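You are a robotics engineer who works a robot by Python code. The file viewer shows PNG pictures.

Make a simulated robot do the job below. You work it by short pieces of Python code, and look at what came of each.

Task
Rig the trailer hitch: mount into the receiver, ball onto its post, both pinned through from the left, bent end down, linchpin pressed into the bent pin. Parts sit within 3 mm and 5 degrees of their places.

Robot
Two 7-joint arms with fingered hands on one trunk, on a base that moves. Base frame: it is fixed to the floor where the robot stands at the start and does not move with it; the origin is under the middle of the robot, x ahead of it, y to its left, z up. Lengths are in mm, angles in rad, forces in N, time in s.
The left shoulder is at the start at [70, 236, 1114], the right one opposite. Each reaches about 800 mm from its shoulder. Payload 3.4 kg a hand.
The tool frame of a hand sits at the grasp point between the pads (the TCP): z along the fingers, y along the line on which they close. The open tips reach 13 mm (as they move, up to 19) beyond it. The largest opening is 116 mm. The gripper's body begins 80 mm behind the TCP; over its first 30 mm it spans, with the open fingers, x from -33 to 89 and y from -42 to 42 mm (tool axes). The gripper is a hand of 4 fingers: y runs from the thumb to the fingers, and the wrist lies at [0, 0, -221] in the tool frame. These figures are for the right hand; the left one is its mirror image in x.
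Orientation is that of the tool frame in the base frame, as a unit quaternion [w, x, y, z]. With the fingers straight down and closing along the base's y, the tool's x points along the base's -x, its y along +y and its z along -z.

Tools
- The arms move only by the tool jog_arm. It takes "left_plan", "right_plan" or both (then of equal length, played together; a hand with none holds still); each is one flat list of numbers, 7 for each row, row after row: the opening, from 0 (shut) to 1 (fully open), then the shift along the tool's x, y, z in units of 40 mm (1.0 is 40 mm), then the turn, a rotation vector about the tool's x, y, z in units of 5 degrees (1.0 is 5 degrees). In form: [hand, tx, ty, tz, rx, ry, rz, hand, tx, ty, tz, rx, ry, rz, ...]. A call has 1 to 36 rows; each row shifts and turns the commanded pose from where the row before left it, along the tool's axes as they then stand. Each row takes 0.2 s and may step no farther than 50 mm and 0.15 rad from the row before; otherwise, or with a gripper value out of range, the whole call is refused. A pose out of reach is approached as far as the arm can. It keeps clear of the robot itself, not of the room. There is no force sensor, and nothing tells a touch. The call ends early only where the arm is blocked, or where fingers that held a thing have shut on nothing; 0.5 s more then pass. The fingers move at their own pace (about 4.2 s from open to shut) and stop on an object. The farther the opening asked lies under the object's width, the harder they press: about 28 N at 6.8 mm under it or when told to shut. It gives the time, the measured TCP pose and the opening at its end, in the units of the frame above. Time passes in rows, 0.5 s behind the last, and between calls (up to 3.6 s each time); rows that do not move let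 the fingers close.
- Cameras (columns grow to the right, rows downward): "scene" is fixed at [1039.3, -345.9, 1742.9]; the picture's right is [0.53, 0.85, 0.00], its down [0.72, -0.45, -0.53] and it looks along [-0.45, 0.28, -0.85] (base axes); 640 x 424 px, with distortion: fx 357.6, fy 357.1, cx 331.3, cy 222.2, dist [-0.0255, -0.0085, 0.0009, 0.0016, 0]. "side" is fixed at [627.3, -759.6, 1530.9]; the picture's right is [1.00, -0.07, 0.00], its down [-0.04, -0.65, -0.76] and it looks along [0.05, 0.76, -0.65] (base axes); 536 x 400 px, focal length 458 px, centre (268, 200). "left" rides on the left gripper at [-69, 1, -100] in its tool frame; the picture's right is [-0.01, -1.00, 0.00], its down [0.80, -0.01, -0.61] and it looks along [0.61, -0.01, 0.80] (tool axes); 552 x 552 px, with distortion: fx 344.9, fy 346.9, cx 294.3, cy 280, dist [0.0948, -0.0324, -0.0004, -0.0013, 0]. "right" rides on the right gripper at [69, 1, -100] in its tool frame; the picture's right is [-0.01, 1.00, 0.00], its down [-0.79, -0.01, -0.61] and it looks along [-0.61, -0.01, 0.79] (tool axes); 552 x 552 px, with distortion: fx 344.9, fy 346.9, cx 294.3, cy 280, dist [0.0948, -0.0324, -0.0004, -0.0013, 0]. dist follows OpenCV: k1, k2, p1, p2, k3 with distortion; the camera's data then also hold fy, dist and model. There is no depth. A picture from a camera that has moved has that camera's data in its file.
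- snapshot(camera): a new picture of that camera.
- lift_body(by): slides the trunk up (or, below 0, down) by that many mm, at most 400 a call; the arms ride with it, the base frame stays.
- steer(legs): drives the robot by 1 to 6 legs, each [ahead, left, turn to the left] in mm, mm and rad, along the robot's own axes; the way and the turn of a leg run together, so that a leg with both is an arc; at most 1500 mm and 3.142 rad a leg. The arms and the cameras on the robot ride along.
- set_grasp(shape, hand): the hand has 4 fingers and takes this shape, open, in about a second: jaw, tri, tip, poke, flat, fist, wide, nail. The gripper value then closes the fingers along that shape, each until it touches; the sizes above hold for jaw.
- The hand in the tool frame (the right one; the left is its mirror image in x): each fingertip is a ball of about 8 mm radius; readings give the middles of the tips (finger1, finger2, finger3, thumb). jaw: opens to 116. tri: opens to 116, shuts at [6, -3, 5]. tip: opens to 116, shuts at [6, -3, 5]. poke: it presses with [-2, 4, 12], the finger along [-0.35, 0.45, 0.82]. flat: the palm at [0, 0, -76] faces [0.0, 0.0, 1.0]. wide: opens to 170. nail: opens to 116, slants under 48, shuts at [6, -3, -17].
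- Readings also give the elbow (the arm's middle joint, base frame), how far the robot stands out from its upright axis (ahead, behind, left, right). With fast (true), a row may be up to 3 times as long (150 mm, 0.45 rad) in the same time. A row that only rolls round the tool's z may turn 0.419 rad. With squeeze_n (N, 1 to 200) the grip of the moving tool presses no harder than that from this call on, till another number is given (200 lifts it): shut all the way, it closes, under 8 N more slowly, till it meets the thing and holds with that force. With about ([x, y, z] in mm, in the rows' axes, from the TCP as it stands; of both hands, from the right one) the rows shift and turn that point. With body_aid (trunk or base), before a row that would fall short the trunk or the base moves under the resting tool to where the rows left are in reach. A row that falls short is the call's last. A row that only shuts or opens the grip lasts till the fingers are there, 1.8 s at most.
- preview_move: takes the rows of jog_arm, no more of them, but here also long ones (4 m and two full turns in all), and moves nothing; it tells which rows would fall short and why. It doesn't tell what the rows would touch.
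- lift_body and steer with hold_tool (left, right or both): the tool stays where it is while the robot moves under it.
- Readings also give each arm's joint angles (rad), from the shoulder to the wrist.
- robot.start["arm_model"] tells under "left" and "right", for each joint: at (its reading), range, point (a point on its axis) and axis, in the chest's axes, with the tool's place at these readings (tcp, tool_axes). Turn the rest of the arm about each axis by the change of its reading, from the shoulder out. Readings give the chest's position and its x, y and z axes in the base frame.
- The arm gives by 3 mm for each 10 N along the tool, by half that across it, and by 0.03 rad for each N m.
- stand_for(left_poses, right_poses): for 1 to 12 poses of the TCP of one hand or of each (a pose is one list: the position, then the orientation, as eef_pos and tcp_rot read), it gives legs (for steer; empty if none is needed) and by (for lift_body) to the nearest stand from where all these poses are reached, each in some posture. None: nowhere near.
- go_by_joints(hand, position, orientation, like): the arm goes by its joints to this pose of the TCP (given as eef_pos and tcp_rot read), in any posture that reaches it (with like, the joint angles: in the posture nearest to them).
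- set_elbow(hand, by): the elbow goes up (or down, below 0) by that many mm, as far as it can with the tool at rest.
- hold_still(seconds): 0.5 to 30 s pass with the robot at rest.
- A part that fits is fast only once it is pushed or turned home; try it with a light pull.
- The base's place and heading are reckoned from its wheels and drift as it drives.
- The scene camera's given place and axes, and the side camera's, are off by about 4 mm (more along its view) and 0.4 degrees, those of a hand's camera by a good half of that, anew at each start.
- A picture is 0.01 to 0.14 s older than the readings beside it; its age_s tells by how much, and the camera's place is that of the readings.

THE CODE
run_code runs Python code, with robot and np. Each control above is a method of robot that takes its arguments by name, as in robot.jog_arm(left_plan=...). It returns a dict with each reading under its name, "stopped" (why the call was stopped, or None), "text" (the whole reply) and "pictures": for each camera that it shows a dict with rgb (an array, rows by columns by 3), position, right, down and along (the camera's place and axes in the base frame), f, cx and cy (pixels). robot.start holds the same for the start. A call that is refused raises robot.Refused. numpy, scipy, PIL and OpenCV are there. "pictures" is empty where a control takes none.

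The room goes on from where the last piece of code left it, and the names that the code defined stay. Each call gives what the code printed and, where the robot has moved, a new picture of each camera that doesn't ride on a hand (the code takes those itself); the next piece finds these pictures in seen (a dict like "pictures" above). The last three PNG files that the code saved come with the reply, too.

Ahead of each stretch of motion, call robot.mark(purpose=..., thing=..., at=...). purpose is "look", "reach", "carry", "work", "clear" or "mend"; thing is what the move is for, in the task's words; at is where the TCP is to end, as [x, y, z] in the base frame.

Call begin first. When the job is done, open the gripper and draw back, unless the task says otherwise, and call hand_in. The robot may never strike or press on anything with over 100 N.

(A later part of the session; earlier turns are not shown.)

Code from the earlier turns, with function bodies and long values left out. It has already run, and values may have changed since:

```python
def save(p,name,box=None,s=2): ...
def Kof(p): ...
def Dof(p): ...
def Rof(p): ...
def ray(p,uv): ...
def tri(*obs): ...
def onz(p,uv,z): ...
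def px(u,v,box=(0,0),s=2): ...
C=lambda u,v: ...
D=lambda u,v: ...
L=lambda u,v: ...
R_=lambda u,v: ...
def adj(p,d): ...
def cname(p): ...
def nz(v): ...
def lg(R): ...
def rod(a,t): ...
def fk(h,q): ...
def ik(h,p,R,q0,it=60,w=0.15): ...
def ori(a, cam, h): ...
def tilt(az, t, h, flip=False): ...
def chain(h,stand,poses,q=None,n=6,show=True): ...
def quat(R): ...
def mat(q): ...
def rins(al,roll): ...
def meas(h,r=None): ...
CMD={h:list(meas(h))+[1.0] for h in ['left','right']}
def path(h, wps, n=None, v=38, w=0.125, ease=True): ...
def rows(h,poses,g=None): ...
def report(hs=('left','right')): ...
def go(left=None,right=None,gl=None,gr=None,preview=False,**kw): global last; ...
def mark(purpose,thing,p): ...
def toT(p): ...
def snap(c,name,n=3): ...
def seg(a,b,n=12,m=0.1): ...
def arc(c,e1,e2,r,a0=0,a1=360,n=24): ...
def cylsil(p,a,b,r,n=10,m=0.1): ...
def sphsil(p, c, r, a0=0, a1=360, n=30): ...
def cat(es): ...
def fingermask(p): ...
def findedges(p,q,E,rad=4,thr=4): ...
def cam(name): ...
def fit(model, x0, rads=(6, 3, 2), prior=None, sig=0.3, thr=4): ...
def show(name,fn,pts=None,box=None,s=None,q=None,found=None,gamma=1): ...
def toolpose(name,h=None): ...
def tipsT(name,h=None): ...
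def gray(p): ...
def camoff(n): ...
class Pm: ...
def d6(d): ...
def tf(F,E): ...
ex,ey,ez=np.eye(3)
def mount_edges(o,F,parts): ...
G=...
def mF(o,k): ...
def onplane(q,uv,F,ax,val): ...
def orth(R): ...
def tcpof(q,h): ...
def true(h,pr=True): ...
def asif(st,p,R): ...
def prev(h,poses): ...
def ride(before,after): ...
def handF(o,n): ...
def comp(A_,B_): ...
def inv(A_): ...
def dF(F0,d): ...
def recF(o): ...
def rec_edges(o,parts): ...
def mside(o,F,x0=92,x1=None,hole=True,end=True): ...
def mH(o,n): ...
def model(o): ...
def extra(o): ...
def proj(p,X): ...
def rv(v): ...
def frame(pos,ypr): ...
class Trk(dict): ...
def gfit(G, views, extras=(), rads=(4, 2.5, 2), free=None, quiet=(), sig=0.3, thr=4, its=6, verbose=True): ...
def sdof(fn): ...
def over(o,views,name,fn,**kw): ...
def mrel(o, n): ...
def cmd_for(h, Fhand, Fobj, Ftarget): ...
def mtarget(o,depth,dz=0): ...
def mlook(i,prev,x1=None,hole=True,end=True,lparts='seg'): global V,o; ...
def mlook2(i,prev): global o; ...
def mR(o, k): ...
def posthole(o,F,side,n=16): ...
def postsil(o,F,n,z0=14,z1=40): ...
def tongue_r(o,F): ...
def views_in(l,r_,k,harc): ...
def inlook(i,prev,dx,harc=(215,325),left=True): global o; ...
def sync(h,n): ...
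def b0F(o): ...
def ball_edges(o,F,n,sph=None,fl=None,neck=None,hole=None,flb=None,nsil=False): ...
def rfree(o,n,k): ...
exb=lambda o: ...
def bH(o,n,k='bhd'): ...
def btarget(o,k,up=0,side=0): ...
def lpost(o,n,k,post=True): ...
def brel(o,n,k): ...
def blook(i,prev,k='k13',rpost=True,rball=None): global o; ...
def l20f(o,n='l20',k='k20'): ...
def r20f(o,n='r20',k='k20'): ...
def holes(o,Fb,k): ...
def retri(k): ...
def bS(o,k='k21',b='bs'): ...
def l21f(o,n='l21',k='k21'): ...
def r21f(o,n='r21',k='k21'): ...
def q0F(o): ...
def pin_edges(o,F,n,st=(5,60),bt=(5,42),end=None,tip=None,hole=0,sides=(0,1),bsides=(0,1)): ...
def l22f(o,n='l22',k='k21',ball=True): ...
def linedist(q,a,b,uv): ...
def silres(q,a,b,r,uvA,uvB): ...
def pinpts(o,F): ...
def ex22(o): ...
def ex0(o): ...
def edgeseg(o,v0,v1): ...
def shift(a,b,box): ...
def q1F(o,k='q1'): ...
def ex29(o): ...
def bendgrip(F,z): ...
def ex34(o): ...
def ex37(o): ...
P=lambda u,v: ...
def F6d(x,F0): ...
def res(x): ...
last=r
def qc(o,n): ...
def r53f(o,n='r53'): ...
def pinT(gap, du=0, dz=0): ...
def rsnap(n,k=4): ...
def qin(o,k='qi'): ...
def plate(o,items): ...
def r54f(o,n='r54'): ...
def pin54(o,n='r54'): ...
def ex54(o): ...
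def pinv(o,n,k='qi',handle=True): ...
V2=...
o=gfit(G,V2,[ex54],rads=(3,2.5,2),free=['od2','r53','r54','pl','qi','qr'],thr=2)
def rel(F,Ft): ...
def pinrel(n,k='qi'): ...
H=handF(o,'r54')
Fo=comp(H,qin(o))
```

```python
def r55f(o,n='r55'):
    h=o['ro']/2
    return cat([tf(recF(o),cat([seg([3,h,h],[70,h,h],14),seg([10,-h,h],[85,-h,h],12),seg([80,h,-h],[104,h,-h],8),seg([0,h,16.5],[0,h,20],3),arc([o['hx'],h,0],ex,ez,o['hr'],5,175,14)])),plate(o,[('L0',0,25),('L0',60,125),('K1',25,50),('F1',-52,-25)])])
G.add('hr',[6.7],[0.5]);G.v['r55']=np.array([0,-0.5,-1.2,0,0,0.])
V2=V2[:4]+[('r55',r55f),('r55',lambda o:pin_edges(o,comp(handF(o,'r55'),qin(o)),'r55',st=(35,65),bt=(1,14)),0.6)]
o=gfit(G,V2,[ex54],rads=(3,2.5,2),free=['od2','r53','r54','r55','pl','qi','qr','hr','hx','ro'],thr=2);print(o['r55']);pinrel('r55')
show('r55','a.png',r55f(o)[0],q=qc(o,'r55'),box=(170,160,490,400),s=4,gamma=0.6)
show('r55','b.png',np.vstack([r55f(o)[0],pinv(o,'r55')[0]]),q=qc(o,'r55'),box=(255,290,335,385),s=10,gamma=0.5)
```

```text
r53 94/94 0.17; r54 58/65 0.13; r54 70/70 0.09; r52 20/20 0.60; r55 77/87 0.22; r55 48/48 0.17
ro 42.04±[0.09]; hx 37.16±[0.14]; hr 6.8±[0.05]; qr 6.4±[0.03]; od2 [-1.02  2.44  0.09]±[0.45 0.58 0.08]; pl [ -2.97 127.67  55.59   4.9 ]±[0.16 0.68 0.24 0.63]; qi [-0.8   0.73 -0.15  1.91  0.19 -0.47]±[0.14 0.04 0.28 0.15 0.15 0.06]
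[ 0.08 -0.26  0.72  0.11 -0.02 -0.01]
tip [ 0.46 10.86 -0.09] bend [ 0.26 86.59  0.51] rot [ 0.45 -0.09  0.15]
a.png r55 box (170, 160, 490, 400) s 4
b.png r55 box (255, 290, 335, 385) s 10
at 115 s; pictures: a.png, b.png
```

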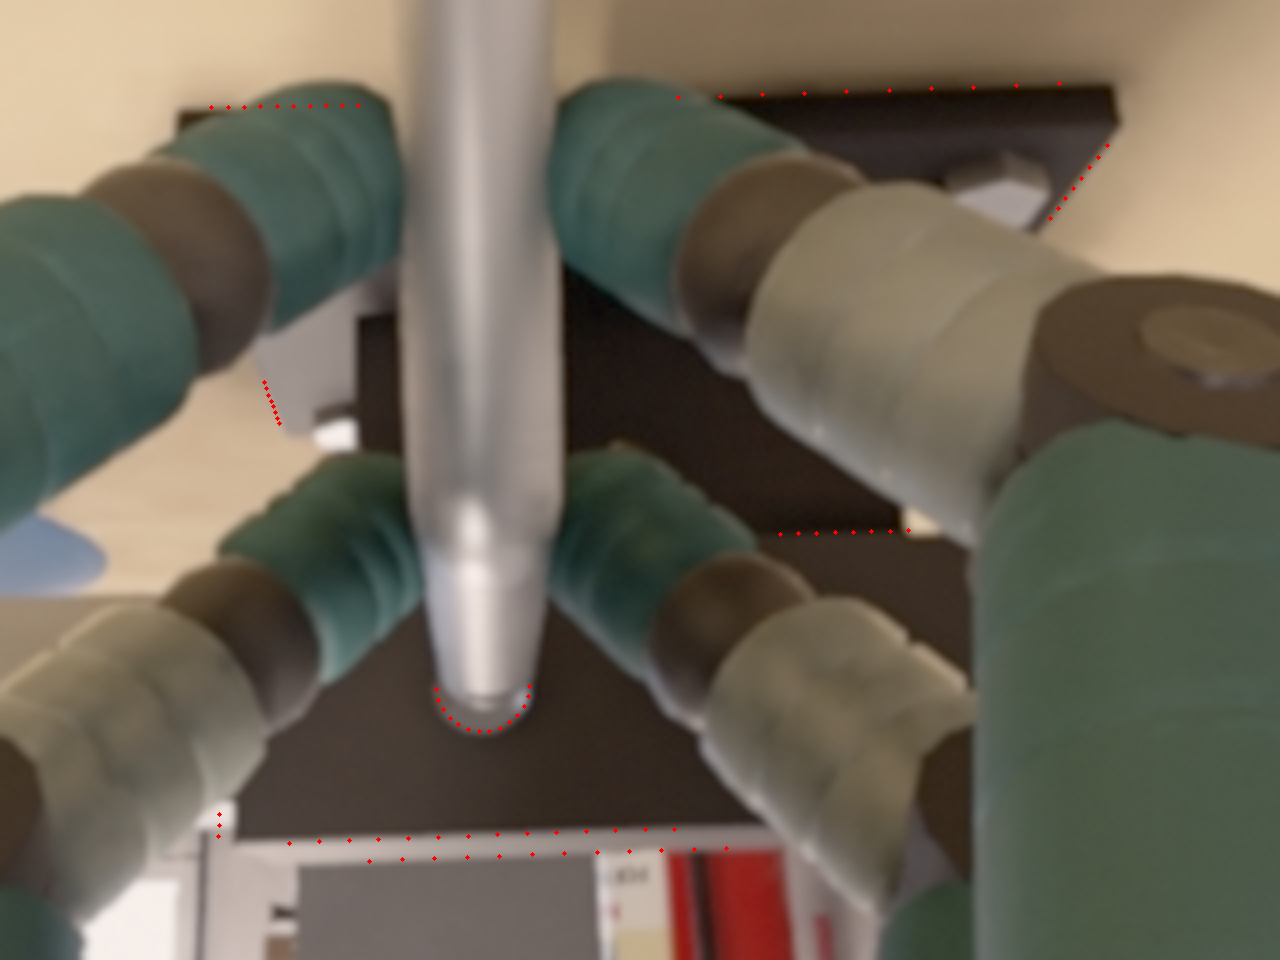

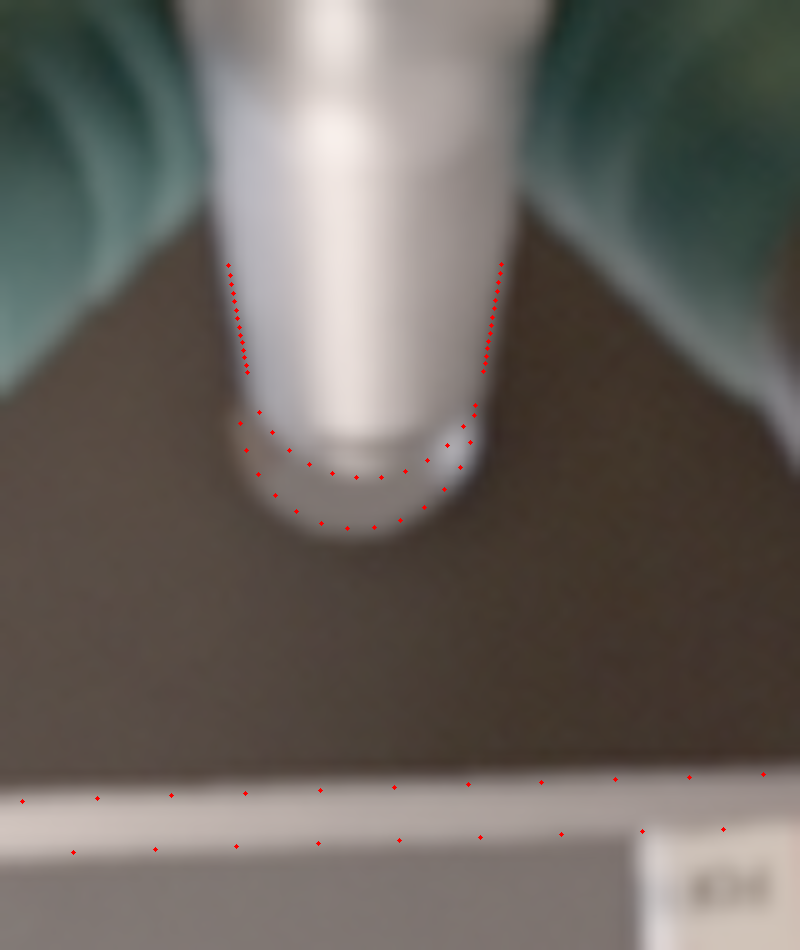

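```python
G.add('hx',[34.89],[0.2]);G.add('hc',[7.4],[0.6]);G.add('ro',[41.94],[0.2]);G.v['od2']=np.array([-2.8,1.9,0.03]);G.v['pl']=np.array([-4.8,125.3,55,5.5]);G.v['r55']=np.array([0,-0.3,0.8,0.12,0,0])
def r55f(o,n='r55'):
    h=o['ro']/2
    return cat([tf(recF(o),cat([seg([3,h,h],[70,h,h],14),seg([10,-h,h],[85,-h,h],12),seg([80,h,-h],[102,h,-h],8),seg([0,h,16.5],[0,h,20],5),arc([o['hx'],h,0],ex,ez,o['hc'],5,175,14)])),plate(o,[('L0',88,125),('K1',25,50),('F1',-52,-25)])])
V2[4]=('r55',r55f)
o=gfit(G,V2,[ex54],rads=(2.5,2,2),free=['od2','r53','r54','r55','pl','qi','qr','hr','hc'],thr=2);print(o['r55']);pinrel('r55')
show('r55','a.png',r55f(o)[0],q=qc(o,'r55'),box=(170,160,490,400),s=4,gamma=0.6)
show('r55','b.png',np.vstack([r55f(o)[0],pinv(o,'r55')[0]]),q=qc(o,'r55'),box=(255,290,335,385),s=10,gamma=1)
```

```text
r53 87/94 0.13; r54 58/65 0.11; r54 70/70 0.09; r52 20/20 0.60; r55 79/79 0.14; r55 48/48 0.17
hr 6.57±[0.05]; qr 6.4±[0.03]; od2 [-2.9   1.96  0.02]±[0.44 0.46 0.09]; pl [ -5.01 125.22  55.21   5.28]±[0.15 0.51 0.13 0.55]; qi [-0.8   0.73 -0.15  1.91  0.19 -0.47]±[0.14 0.04 0.28 0.15 0.15 0.06]; hc 7.09±[0.05]
[-0.03 -0.25  0.43  0.14 -0.02 -0.03]
tip [ 0.65 10.62 -0.09] bend [ 0.55 86.35  0.54] rot [ 0.48 -0.07  0.08]
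a.png r55 box (170, 160, 490, 400) s 4
b.png r55 box (255, 290, 335, 385) s 10
at 115 s; pictures: a.png, b.png
```

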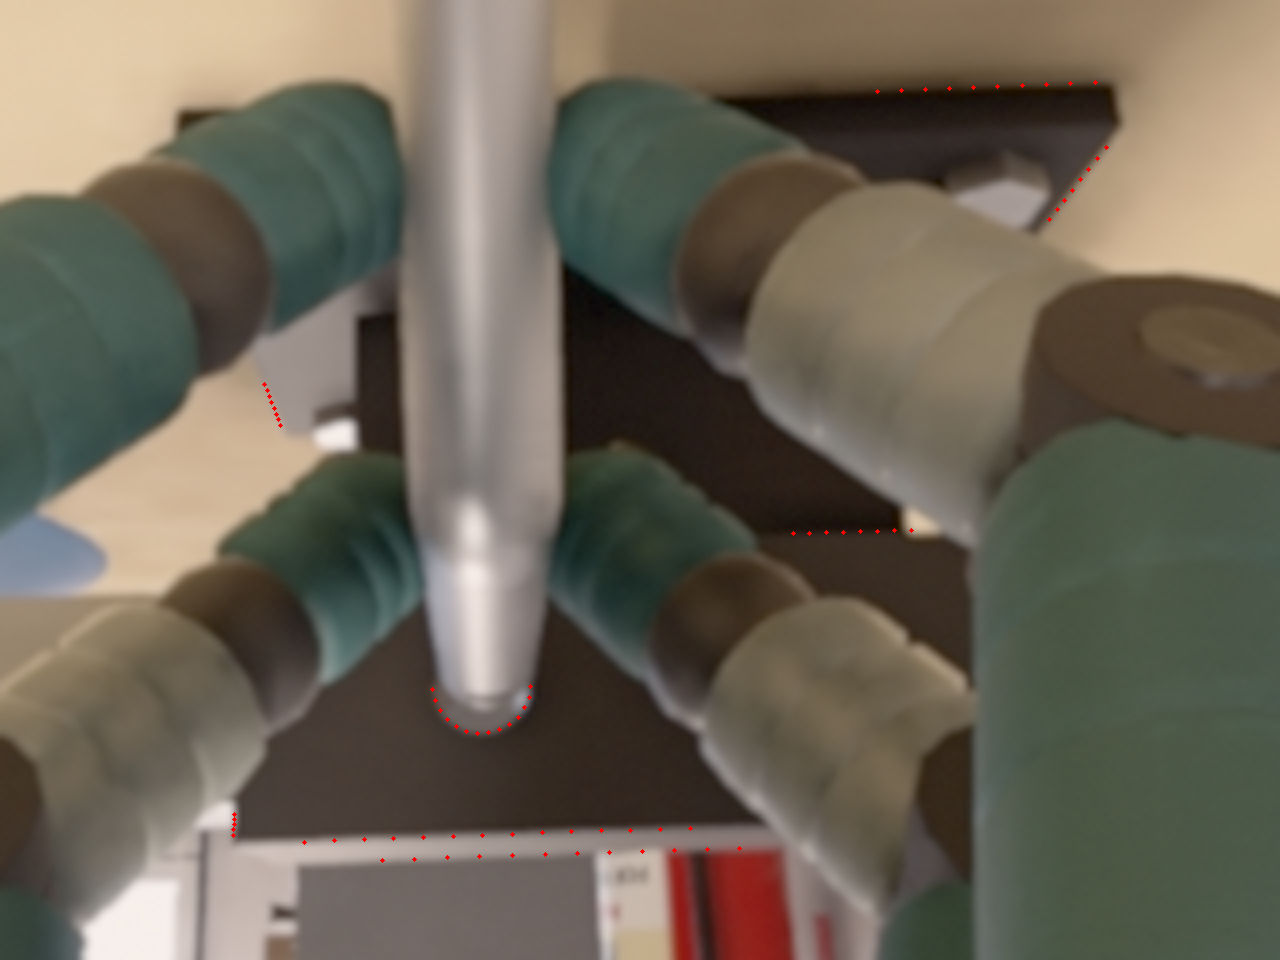

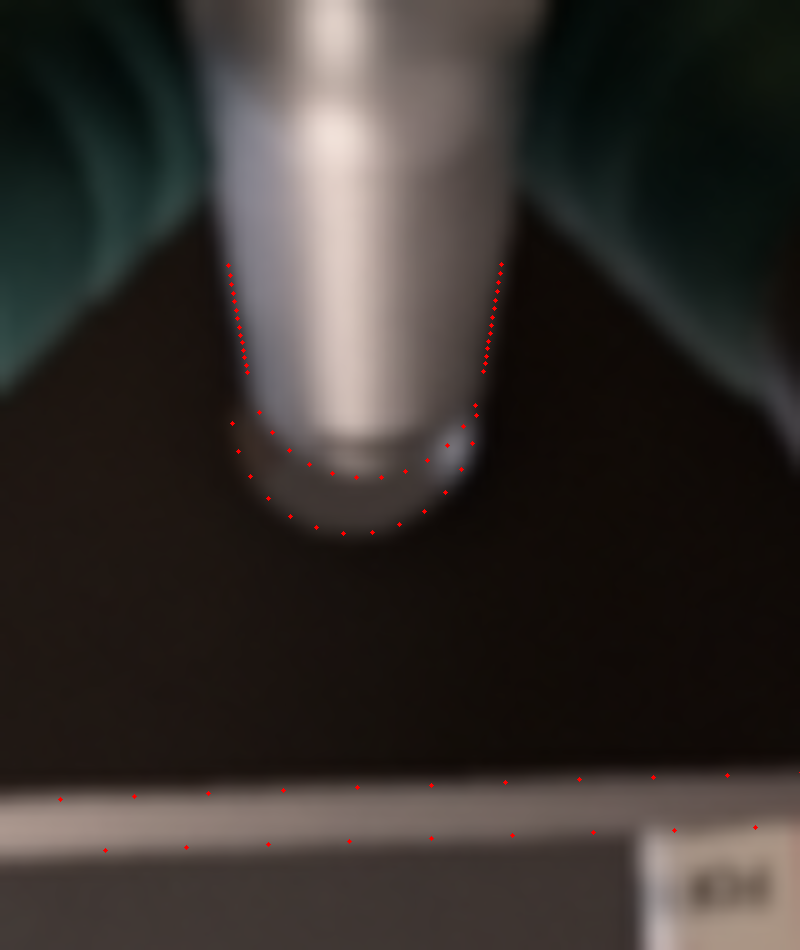

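```python
H=handF(o,'r55');Fo=comp(H,qin(o))
mark('work','bent pin',cmd_for('right',H,Fo,pinT(28))[0])
go(right=path('right',[cmd_for('right',H,Fo,pinT(81)),cmd_for('right',H,Fo,pinT(73))],n=4),gr=0)
true('right');rsnap('r56')
def r56f(o,n='r56'):
    h=o['ro']/2
    return cat([tf(recF(o),cat([seg([3,h,h],[70,h,h],14),seg([10,-h,h],[82,-h,h],12),seg([80,h,-h],[98,h,-h],8),seg([0,h,16],[0,h,20],5)])),plate(o,[('L0',75,125),('K1',25,50),('F1',-52,-30)])])
V2+=[('r56',r56f)]
o=gfit(G,V2[-1:],rads=(4,2.5,2),free=['r56'],thr=2);print(o['r56']);pinrel('r56')
show('r56','a.png',np.vstack([r56f(o)[0],pinv(o,'r56')[0]]),q=qc(o,'r56'),box=(170,135,490,400),s=4,gamma=0.6)
show('r56','b.png',tf(recF(o),arc([o['hx'],o['ro']/2,0],ex,ez,o['hc'],5,175,8))[0],q=qc(o,'r56'),box=(255,290,335,385),s=10,gamma=0.6)
print(shift('r55','r56',(266,140,310,160)))
```

```text
right at [ 783.18 -282.63  825.6 ] off [ 3.49 -2.8   1.45] rot off deg [-0.    0.31 -0.08] w 7.5 q [ 1.48  0.17 -2.14  1.28 -1.67  1.57 -1.8 ] elbow [ 674. -394. 1177.]
t 116.7 stopped None chest [ 297.52 -201.27 1211.5 ]
right true [ 782.31 -280.94  823.39] off [ 2.62 -1.11 -0.76] [0.06 0.12 0.02]
r56 63/65 0.13

[ 0.22  0.96 -0.12  0.07  0.03 -0.01]
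tip [-0.93 -3.18 -0.44] bend [-1.13 72.55 -0.73] rot [-0.22  0.08  0.15]
a.png r56 box (170, 135, 490, 400) s 4
b.png r56 box (255, 290, 335, 385) s 10
(array([-0.2,  0. ]), 0.988)
at 117 s; pictures: scene, side, a.png, b.png
```

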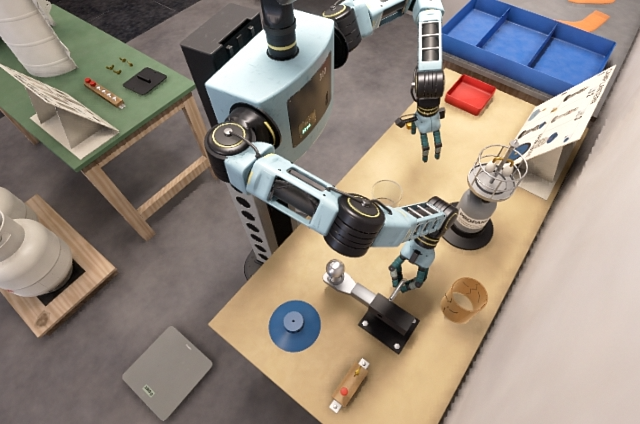

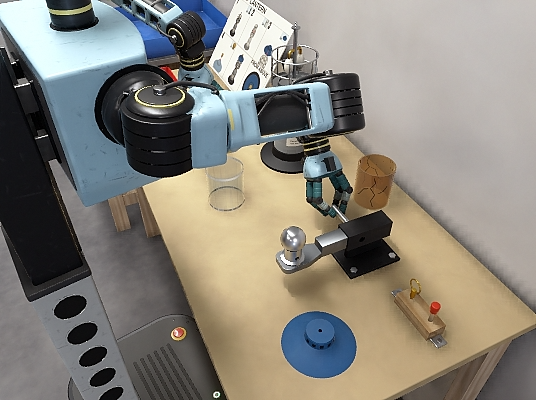

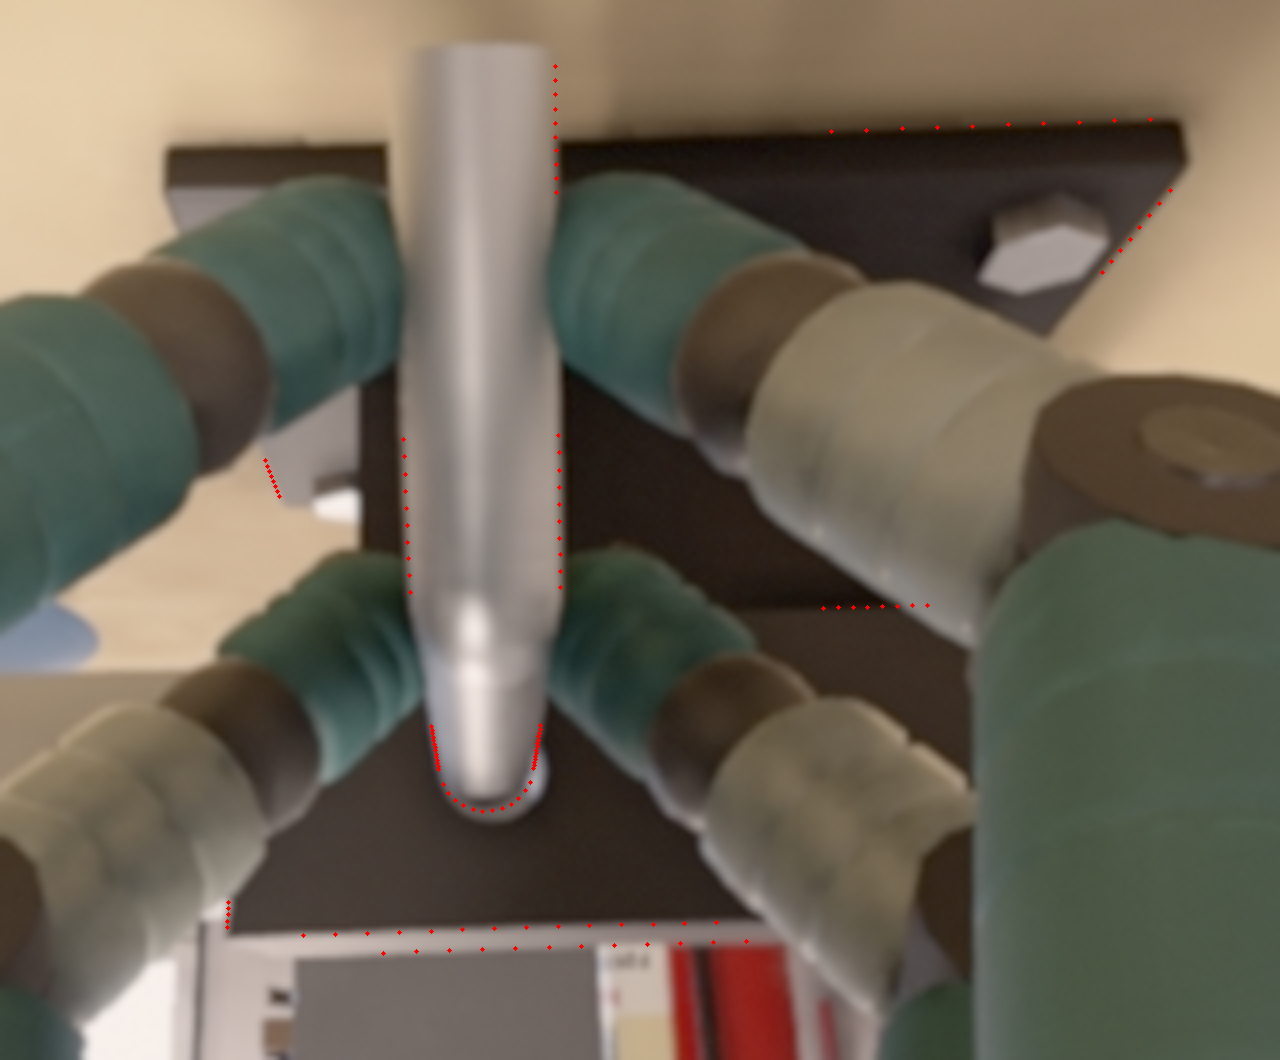

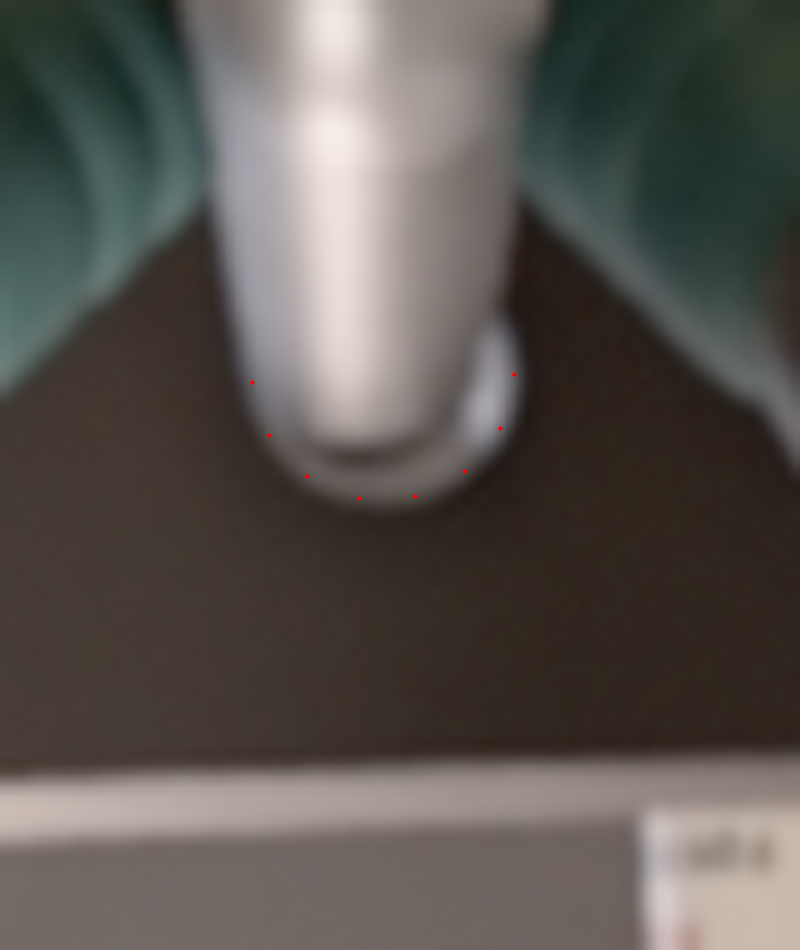

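```python
Rrec=recF(o)[1];c0,R0=CMD['right'][:2]
go(right=[(c0+Rrec@np.array(d),R0) for d in ([0.7,-0.7,0.5],[0.7,-3,0.5],[0.75,-6.5,0.5],[0.8,-10,0.5])],gr=0)
true('right');rsnap('r57')
def r57f(o,n='r57'):
    h=o['ro']/2
    return cat([tf(recF(o),cat([seg([3,h,h],[68,h,h],14),seg([10,-h,h],[80,-h,h],12),seg([75,h,-h],[94,h,-h],8),seg([0,h,17],[0,h,20],5)])),plate(o,[('L0',-3,20),('L0',55,120),('K1',25,50),('F1',35,52)])])
o=gfit(G,[('r57',r57f)],rads=(4,2.5,2),free=['r57'],thr=2);print(o['r57']);pinrel('r57')
show('r57','a.png',np.vstack([r57f(o)[0],pinv(o,'r57')[0]]),q=qc(o,'r57'),box=(170,135,490,400),s=4,gamma=0.6)
show('r57','b.png',tf(recF(o),arc([o['hx'],o['ro']/2,0],ex,ez,o['hc'],5,175,8))[0],q=qc(o,'r57'),box=(255,290,335,385),s=10,gamma=0.6)
```

```text
right at [ 784.69 -292.73  825.4 ] off [ 4.12 -2.9   0.75] rot off deg [-0.    0.31 -0.08] w 7.5 q [ 1.49  0.2  -2.15  1.31 -1.68  1.56 -1.8 ] elbow [ 678. -403. 1175.]
t 117.9 stopped None chest [ 297.58 -201.4  1211.5 ]
right true [ 784.19 -291.    824.85] off [ 3.62 -1.17  0.2 ] [0.03 0.17 0.16]
r57 72/75 0.12

[-0.09 -0.02  0.6   0.07 -0.06  0.06]
tip [  0.44 -13.63  -0.1 ] bend [ 0.21 62.1  -0.43] rot [-0.25  0.09  0.17]
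a.png r57 box (170, 135, 490, 400) s 4
b.png r57 box (255, 290, 335, 385) s 10
at 118 s; pictures: scene, side, a.png, b.png
```

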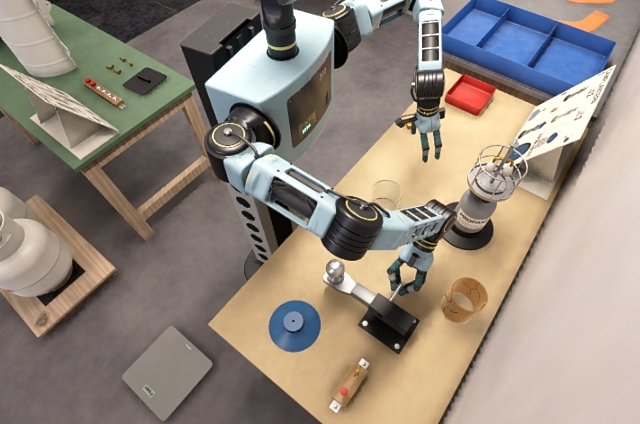

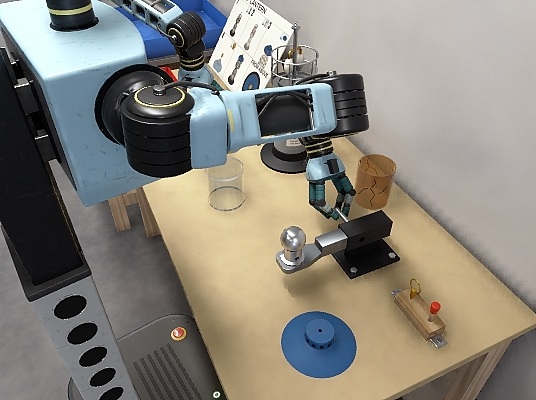

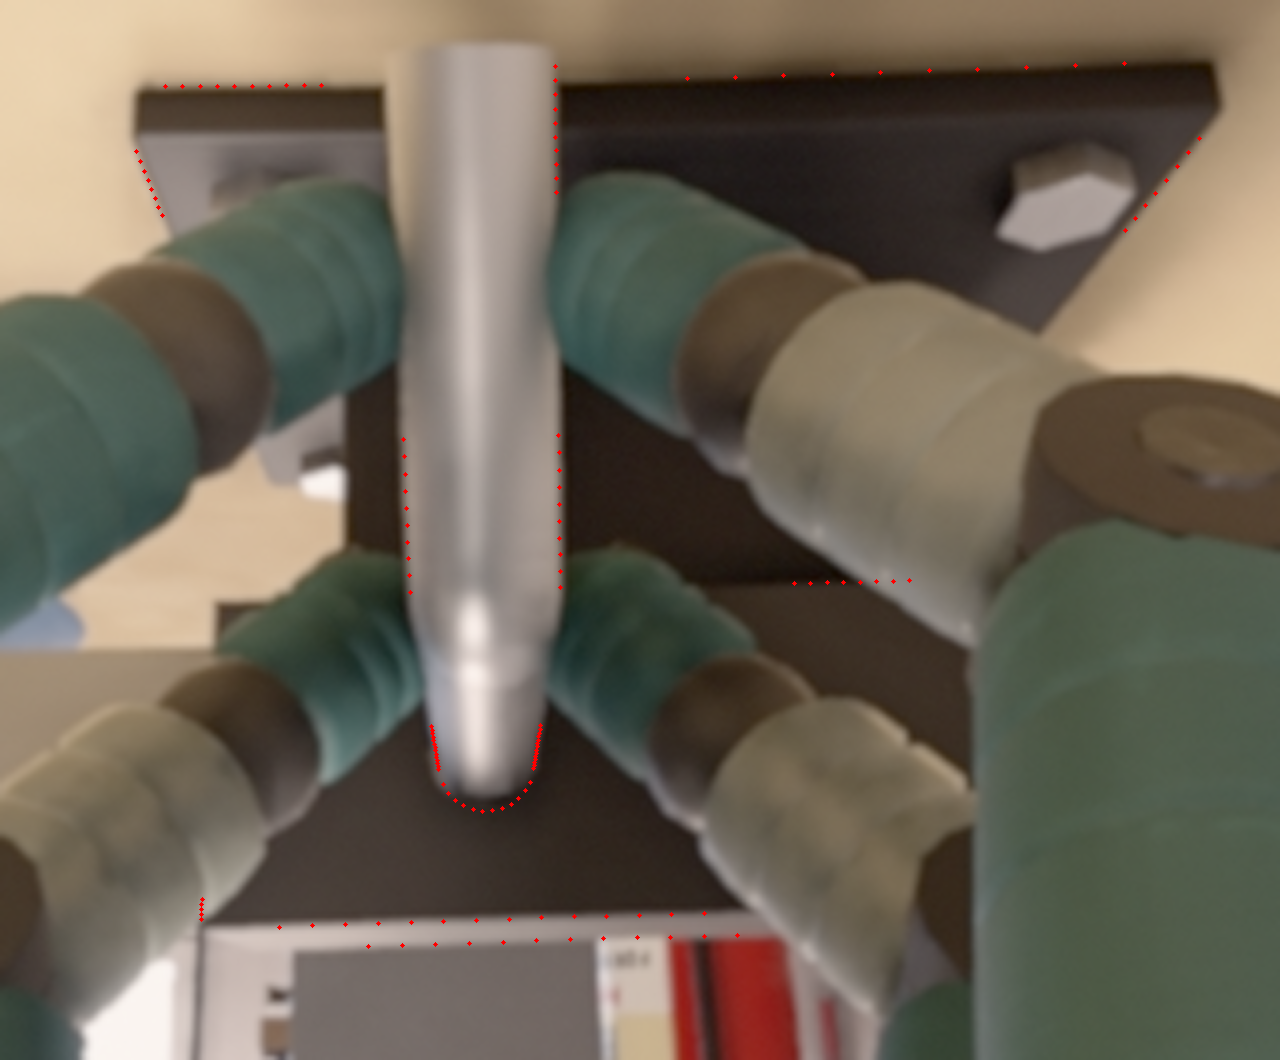

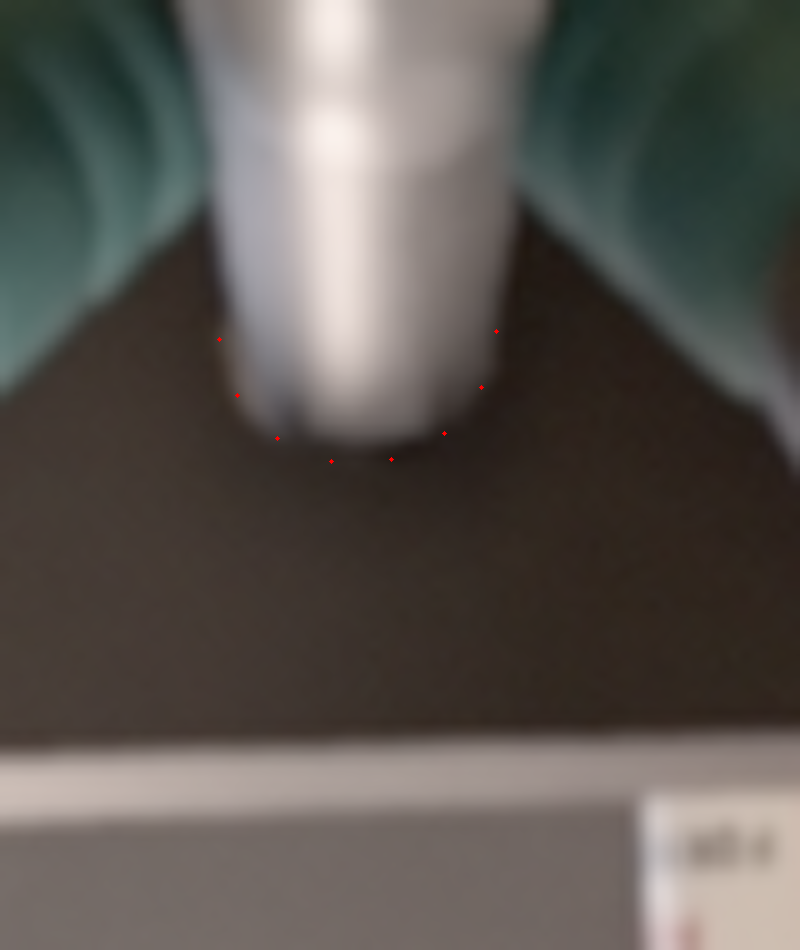

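```python
c0,R0=CMD['right'][:2]
go(right=path('right',[(c0+Rrec@np.array([-0.1,-34,0.2]),R0)],n=8),gr=0)
true('right');rsnap('r58');snap('side','d_36',4);snap('scene','s_36',4)
def r58f(o,n='r58'):
    h=o['ro']/2
    return cat([tf(recF(o),cat([seg([12,h,h],[56,h,h],12),seg([10,-h,h],[75,-h,h],12),seg([64,h,-h],[72,h,-h],4),seg([0,h,-20],[0,h,-12],5)])),plate(o,[('K1',10,25),('F1',20,42)])])
o=gfit(G,[('r58',r58f)],rads=(4,2.5,2),free=['r58'],thr=2);print(o['r58']);pinrel('r58')
show('r58','a.png',np.vstack([r58f(o)[0],pinv(o,'r58')[0]]),q=qc(o,'r58'),box=(150,60,520,400),s=3,gamma=0.6)
show('d_36','b.png',box=(290,165,400,265),s=9)
```

```text
right at [ 784.81 -327.33  826.1 ] off [ 4.07 -3.5   1.25] rot off deg [ 0.06  0.22 -0.05] w 7.5 q [ 1.52  0.3  -2.17  1.42 -1.71  1.53 -1.8 ] elbow [ 678. -433. 1183.]
t 119.8 stopped None chest [ 297.54 -201.49 1211.5 ]
right true [ 784.13 -325.04  825.25] off [ 3.39 -1.22  0.4 ] [ 0.03  0.27 -0.01]
r58 45/49 0.16

[ 0.54 -0.43 -0.99  0.16 -0.01 -0.  ]
tip [  0.75 -45.98   0.13] bend [ 0.64 29.75 -0.09] rot [-0.17  0.23  0.09]
a.png r58 box (150, 60, 520, 400) s 3
b.png d_36 box (290, 165, 400, 265) s 9
at 120 s; pictures: scene, side, a.png, b.png
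```

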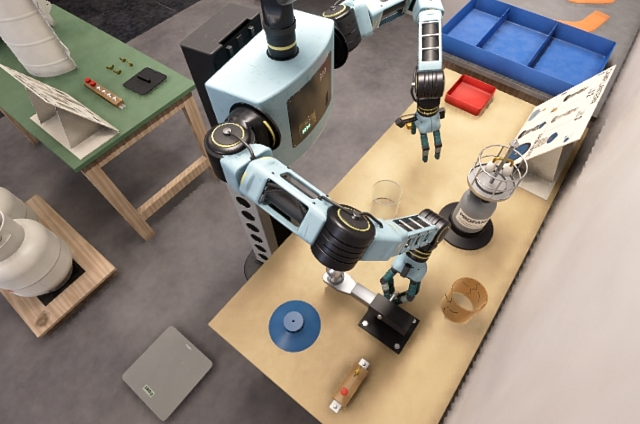

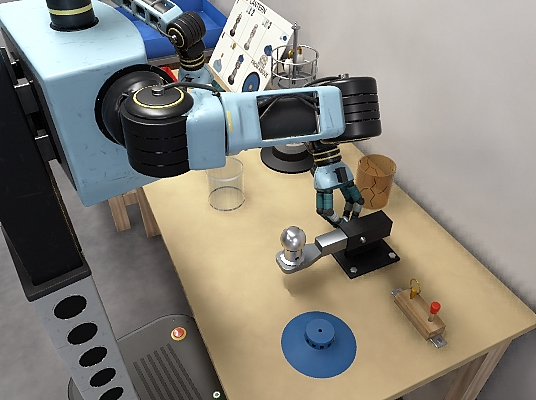

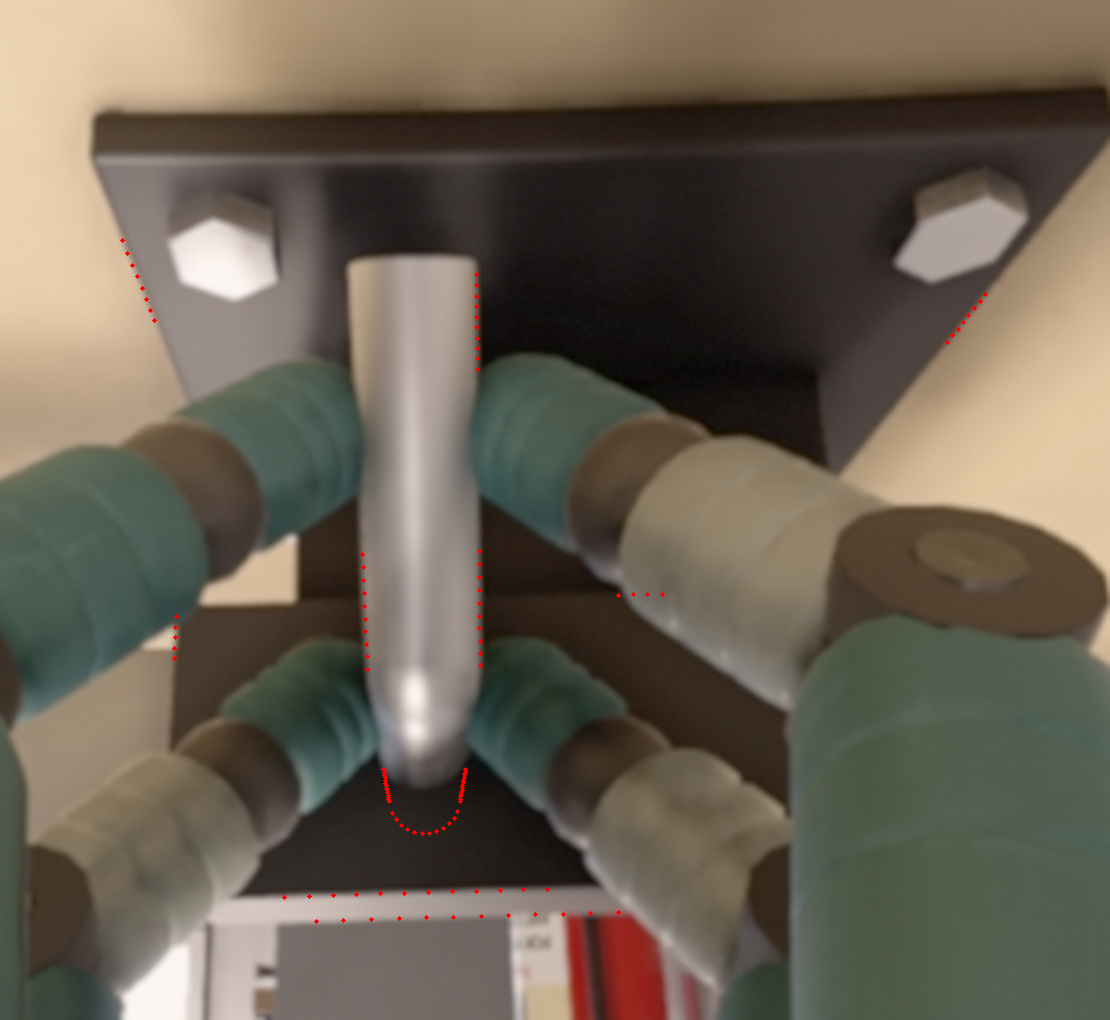

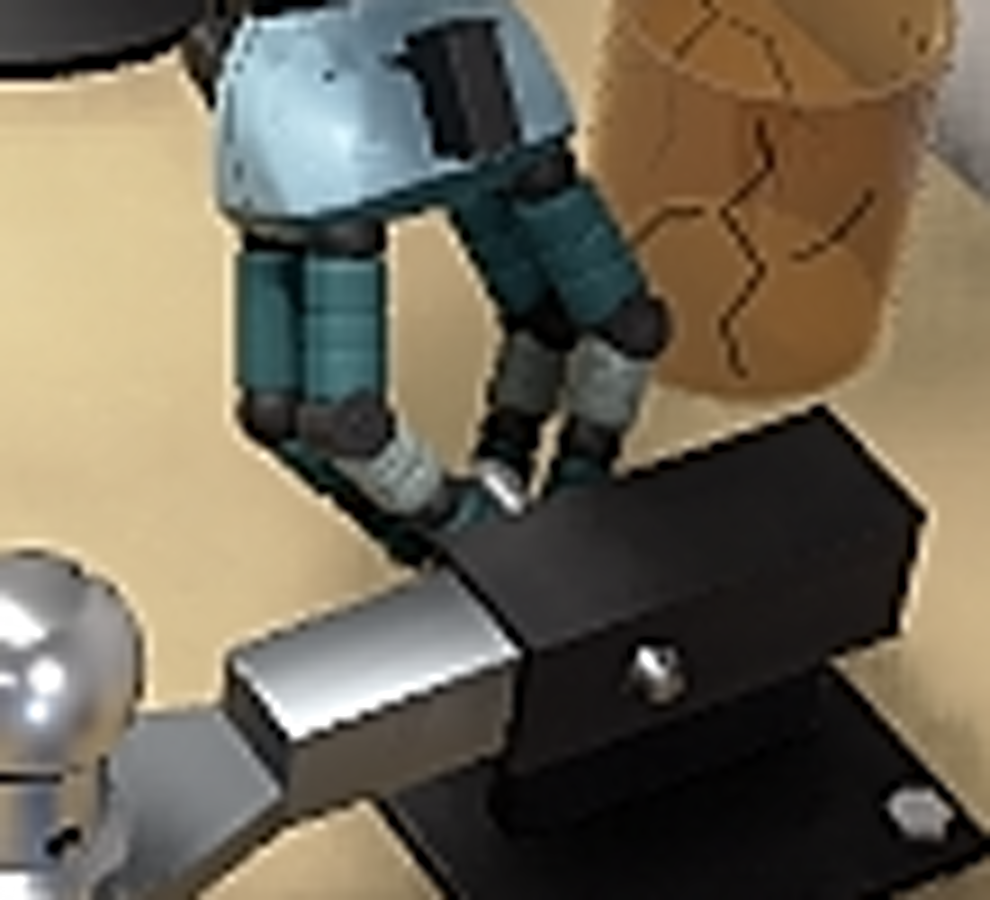

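```python
def r58f(o,n='r58'):
    h=o['ro']/2
    return cat([tf(recF(o),cat([seg([12,h,h],[56,h,h],12),seg([10,-h,h],[75,-h,h],12),seg([5,h,-h],[25,h,-h],6),seg([46,h,-h],[62,h,-h],6),seg([0,h,-17],[0,h,-2],6)])),plate(o,[('K1',0,50),('F1',5,50),('L0',-3,115)])])
V2=V2[:7]+[('r57',r57f),('r58',r58f)]
o=gfit(G,V2,[ex54],rads=(3,2,2),free=['od2','r53','r54','r55','r56','r57','r58','pl','qi','ro'],thr=2)
for n in ['r55','r56','r57','r58']: print(n,o[n],end=' ');pinrel(n)
H=handF(o,'r58');Fo=comp(H,qin(o));pp=pinpts(o,Fo)
tipc=H[0]+H[1]@np.array([-19,0,4.8]);d=pp['bend']+19*nz(pp['end']-pp['bend'])-tipc;print(d)
d[0]=-0.5
c0,R0=CMD['right'][:2]
mark('work','bent pin',c0+d+[0,-24,0])
ps=path('right',[(c0+d,R0)],n=4)
go(right=[(c0,R0)]+ps+[ps[-1]]*2,gr=[0.165]*5+[0.165,0],squeeze_n=5)
true('right');rsnap('r59');print(last['right_fingertips'])
show('r59','a.png',np.vstack([r57f(o)[0],pin_edges(o,Fo,'r59',st=(3,28),end=(0,360))[0]]),q=qc(o,'r59'),box=(150,110,520,450),s=3,gamma=0.6)
```

```text
r53 87/94 0.14; r54 58/65 0.11; r54 70/70 0.09; r52 20/20 0.60; r55 79/79 0.13; r55 48/48 0.17; r56 63/65 0.10; r57 72/75 0.09; r58 67/68 0.12
ro 41.91±[0.06]; od2 [-2.8   1.97 -0.05]±[0.3  0.38 0.05]; pl [ -5.09 124.92  55.27   5.51]±[0.15 0.44 0.17 0.44]; qi [-0.8   0.73 -0.15  1.91  0.19 -0.47]±[0.13 0.04 0.22 0.14 0.14 0.05]
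r55 [-0.04 -0.3   0.29  0.14 -0.04 -0.06] tip [ 0.66 10.69 -0.09] bend [ 0.65 86.42  0.54] rot [ 0.48 -0.03  0.01]
r56 [ 0.21  0.9  -0.28  0.07  0.02 -0.04] tip [-0.95 -3.09 -0.45] bend [-1.05 72.64 -0.74] rot [-0.22  0.12  0.07]
r57 [-0.25  0.03  0.43  0.1  -0.05  0.02] tip [  0.35 -13.55  -0.09] bend [ 0.19 62.18 -0.39] rot [-0.23  0.12  0.13]
r58 [ 0.22 -0.24  0.04  0.14  0.    0.07] tip [  0.4  -47.11   0.05] bend [ 0.4  28.62 -0.19] rot [-0.18  0.16 -0.  ]
[ -0.23  27.54 -14.38]
right at [ 783.31 -298.62  810.8 ] off [ 3.07 -2.33  0.34] rot off deg [-0.    0.31 -0.08] w 1.8 q [ 1.46  0.2  -2.16  1.29 -1.7   1.54 -1.8 ] elbow [ 676. -404. 1168.]
t 123.2 stopped None chest [ 297.46 -201.14 1211.5 ]
right true [ 782.81 -297.83  810.71] off [ 2.56 -1.54  0.24] [-0.1   0.15  0.04]
[[19.1, 6.7, 4.5], [-19.0, 12.2, 4.7], [-19.4, -12.0, 5.1], [17.7, -6.6, 4.2]]
a.png r59 box (150, 110, 520, 450) s 3
at 123 s; pictures: scene, side, a.png
```

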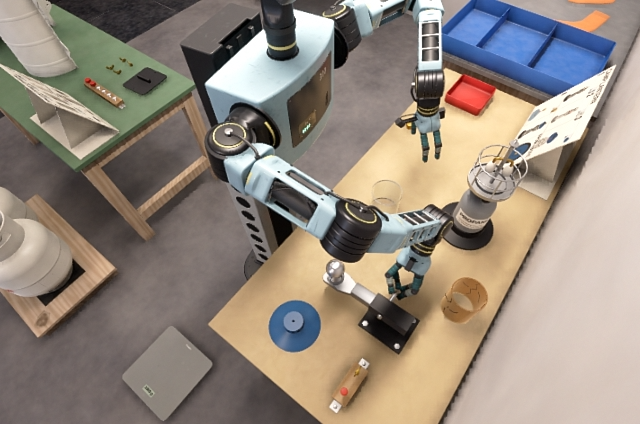

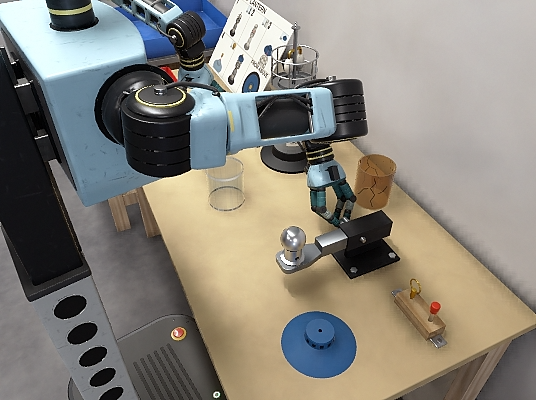

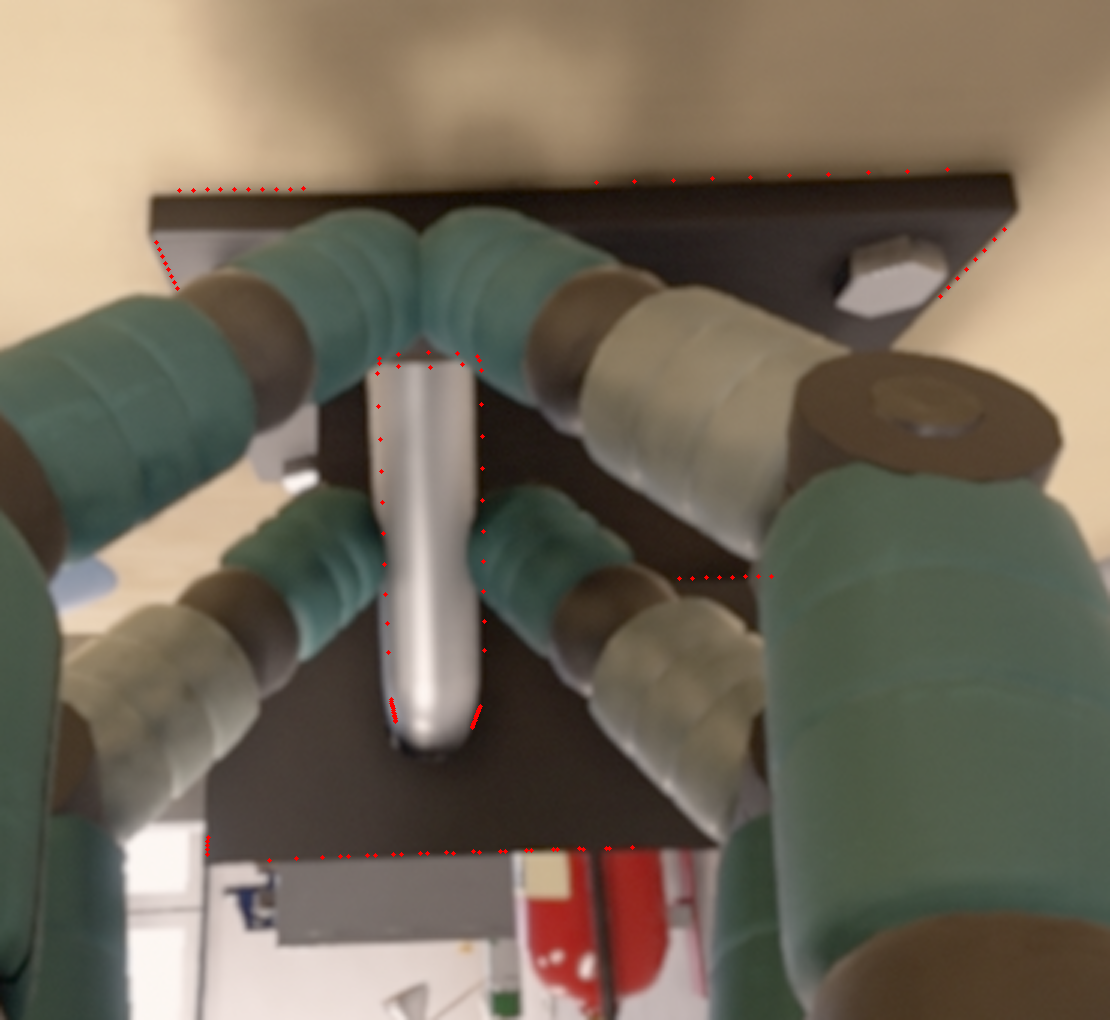

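```python
def pinR(o,k):
    a=o[k];F=pinT(a[0],a[1],a[2]);c=pinT(-o['ro']/2)[0];Rr_=rv(np.radians(a[3:6]));return (c+Rr_@(F[0]-c),Rr_@F[1])
G.add('g59',[28.6,0,-0.3,0,0,0],[1.0,0.3,0.3,0.7,5,0.7])
def r59f(o,n='r59'):
    h=o['ro']/2
    return cat([tf(recF(o),cat([seg([3,h,h],[75,h,h],14),seg([76,h,-h],[85,h,-h],4),seg([0,h,9],[0,h,20],7)])),plate(o,[('L0',-3,120),('K1',25,50),('F1',35,52)])])
def endtop(o,F,n,y):
    b=np.radians(o['qa']);top=pinpts(o,F)['end']+F[1]@np.array([-np.sin(b),-np.cos(b),0])*o['qr'];return np.r_[(proj(qc(o,n),top[None])[0][1]-y)/0.4]
V3=[('r59',r59f),('r59',lambda o:cat([pin_edges(o,pinR(o,'g59'),'r59',st=None,bt=(1,10)),pin_edges(o,pinR(o,'g59'),'r59',st=None,bt=(29,40))]),0.5)]
o=gfit(G,V3,[lambda o:endtop(o,pinR(o,'g59'),'r59',px(0,361,(150,110),3)[1])],rads=(4,2.5,2),free=['r59','g59'],thr=2);print(o['r59'])
H=handF(o,'r59');Fo=pinR(o,'g59');pp=pinpts(o,Fo);st=pp['bend']+19*nz(pp['end']-pp['bend']);pt=pinpts(o,pinT(4.5,0,-0.3));d=pt['bend']+19*nz(pt['end']-pt['bend'])-st;print(d,H[1].T@(st-H[0]))
```

```text
r59 50/51 0.09; r59 40/40 0.06
g59 [29.63  0.06 -0.43 -0.59  0.9  -0.27]±[0.45 0.27 0.28 0.3  0.27 0.32]
[ 0.69 -0.49 -0.01  0.01  0.   -0.02]
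[  0.12 -24.96   0.75] [-17.6    0.32   4.81]
at 123 s; pictures: none, as the robot has not moved
```

```python
c0,R0=CMD['right'][:2]
go(right=path('right',[(c0+np.array([0.2,-24.5,0.4]),R0)],n=6),gr=0)
true('right');rsnap('r60');snap('side','d_37',4);snap('scene','s_37',4)
show('r60','a.png',np.vstack([r59f(o)[0],pin_edges(o,pinT(4.5),'r60',st=None,end=(0,360))[0]]),q=qc(o,'r60'),box=(150,110,520,450),s=3,gamma=0.6)
show('d_37','b.png',np.vstack([pin_edges(o,pinT(4.5),'d_37',st=(50,72),bt=None,tip=(0,360),hole=-1)[0],rec_edges(o,'tl tr br tf tb')[0]]),q=qc(o,'d_37'),box=(330,200,400,265),s=14)
```

```text
right at [ 784.17 -322.27  811.6 ] off [ 3.72 -1.48  0.74] rot off deg [-0.05  0.19  0.06] w 1.5 q [ 1.49  0.27 -2.18  1.36 -1.72  1.52 -1.8 ] elbow [ 677. -426. 1174.]
t 125.1 stopped None chest [ 297.37 -201.1  1211.5 ]
right true [ 783.11 -320.04  811.43] off [2.67 0.75 0.56] [-0.16  0.13  0.01]
a.png r60 box (150, 110, 520, 450) s 3
b.png d_37 box (330, 200, 400, 265) s 14
at 125 s; pictures: scene, side, a.png, b.png
```

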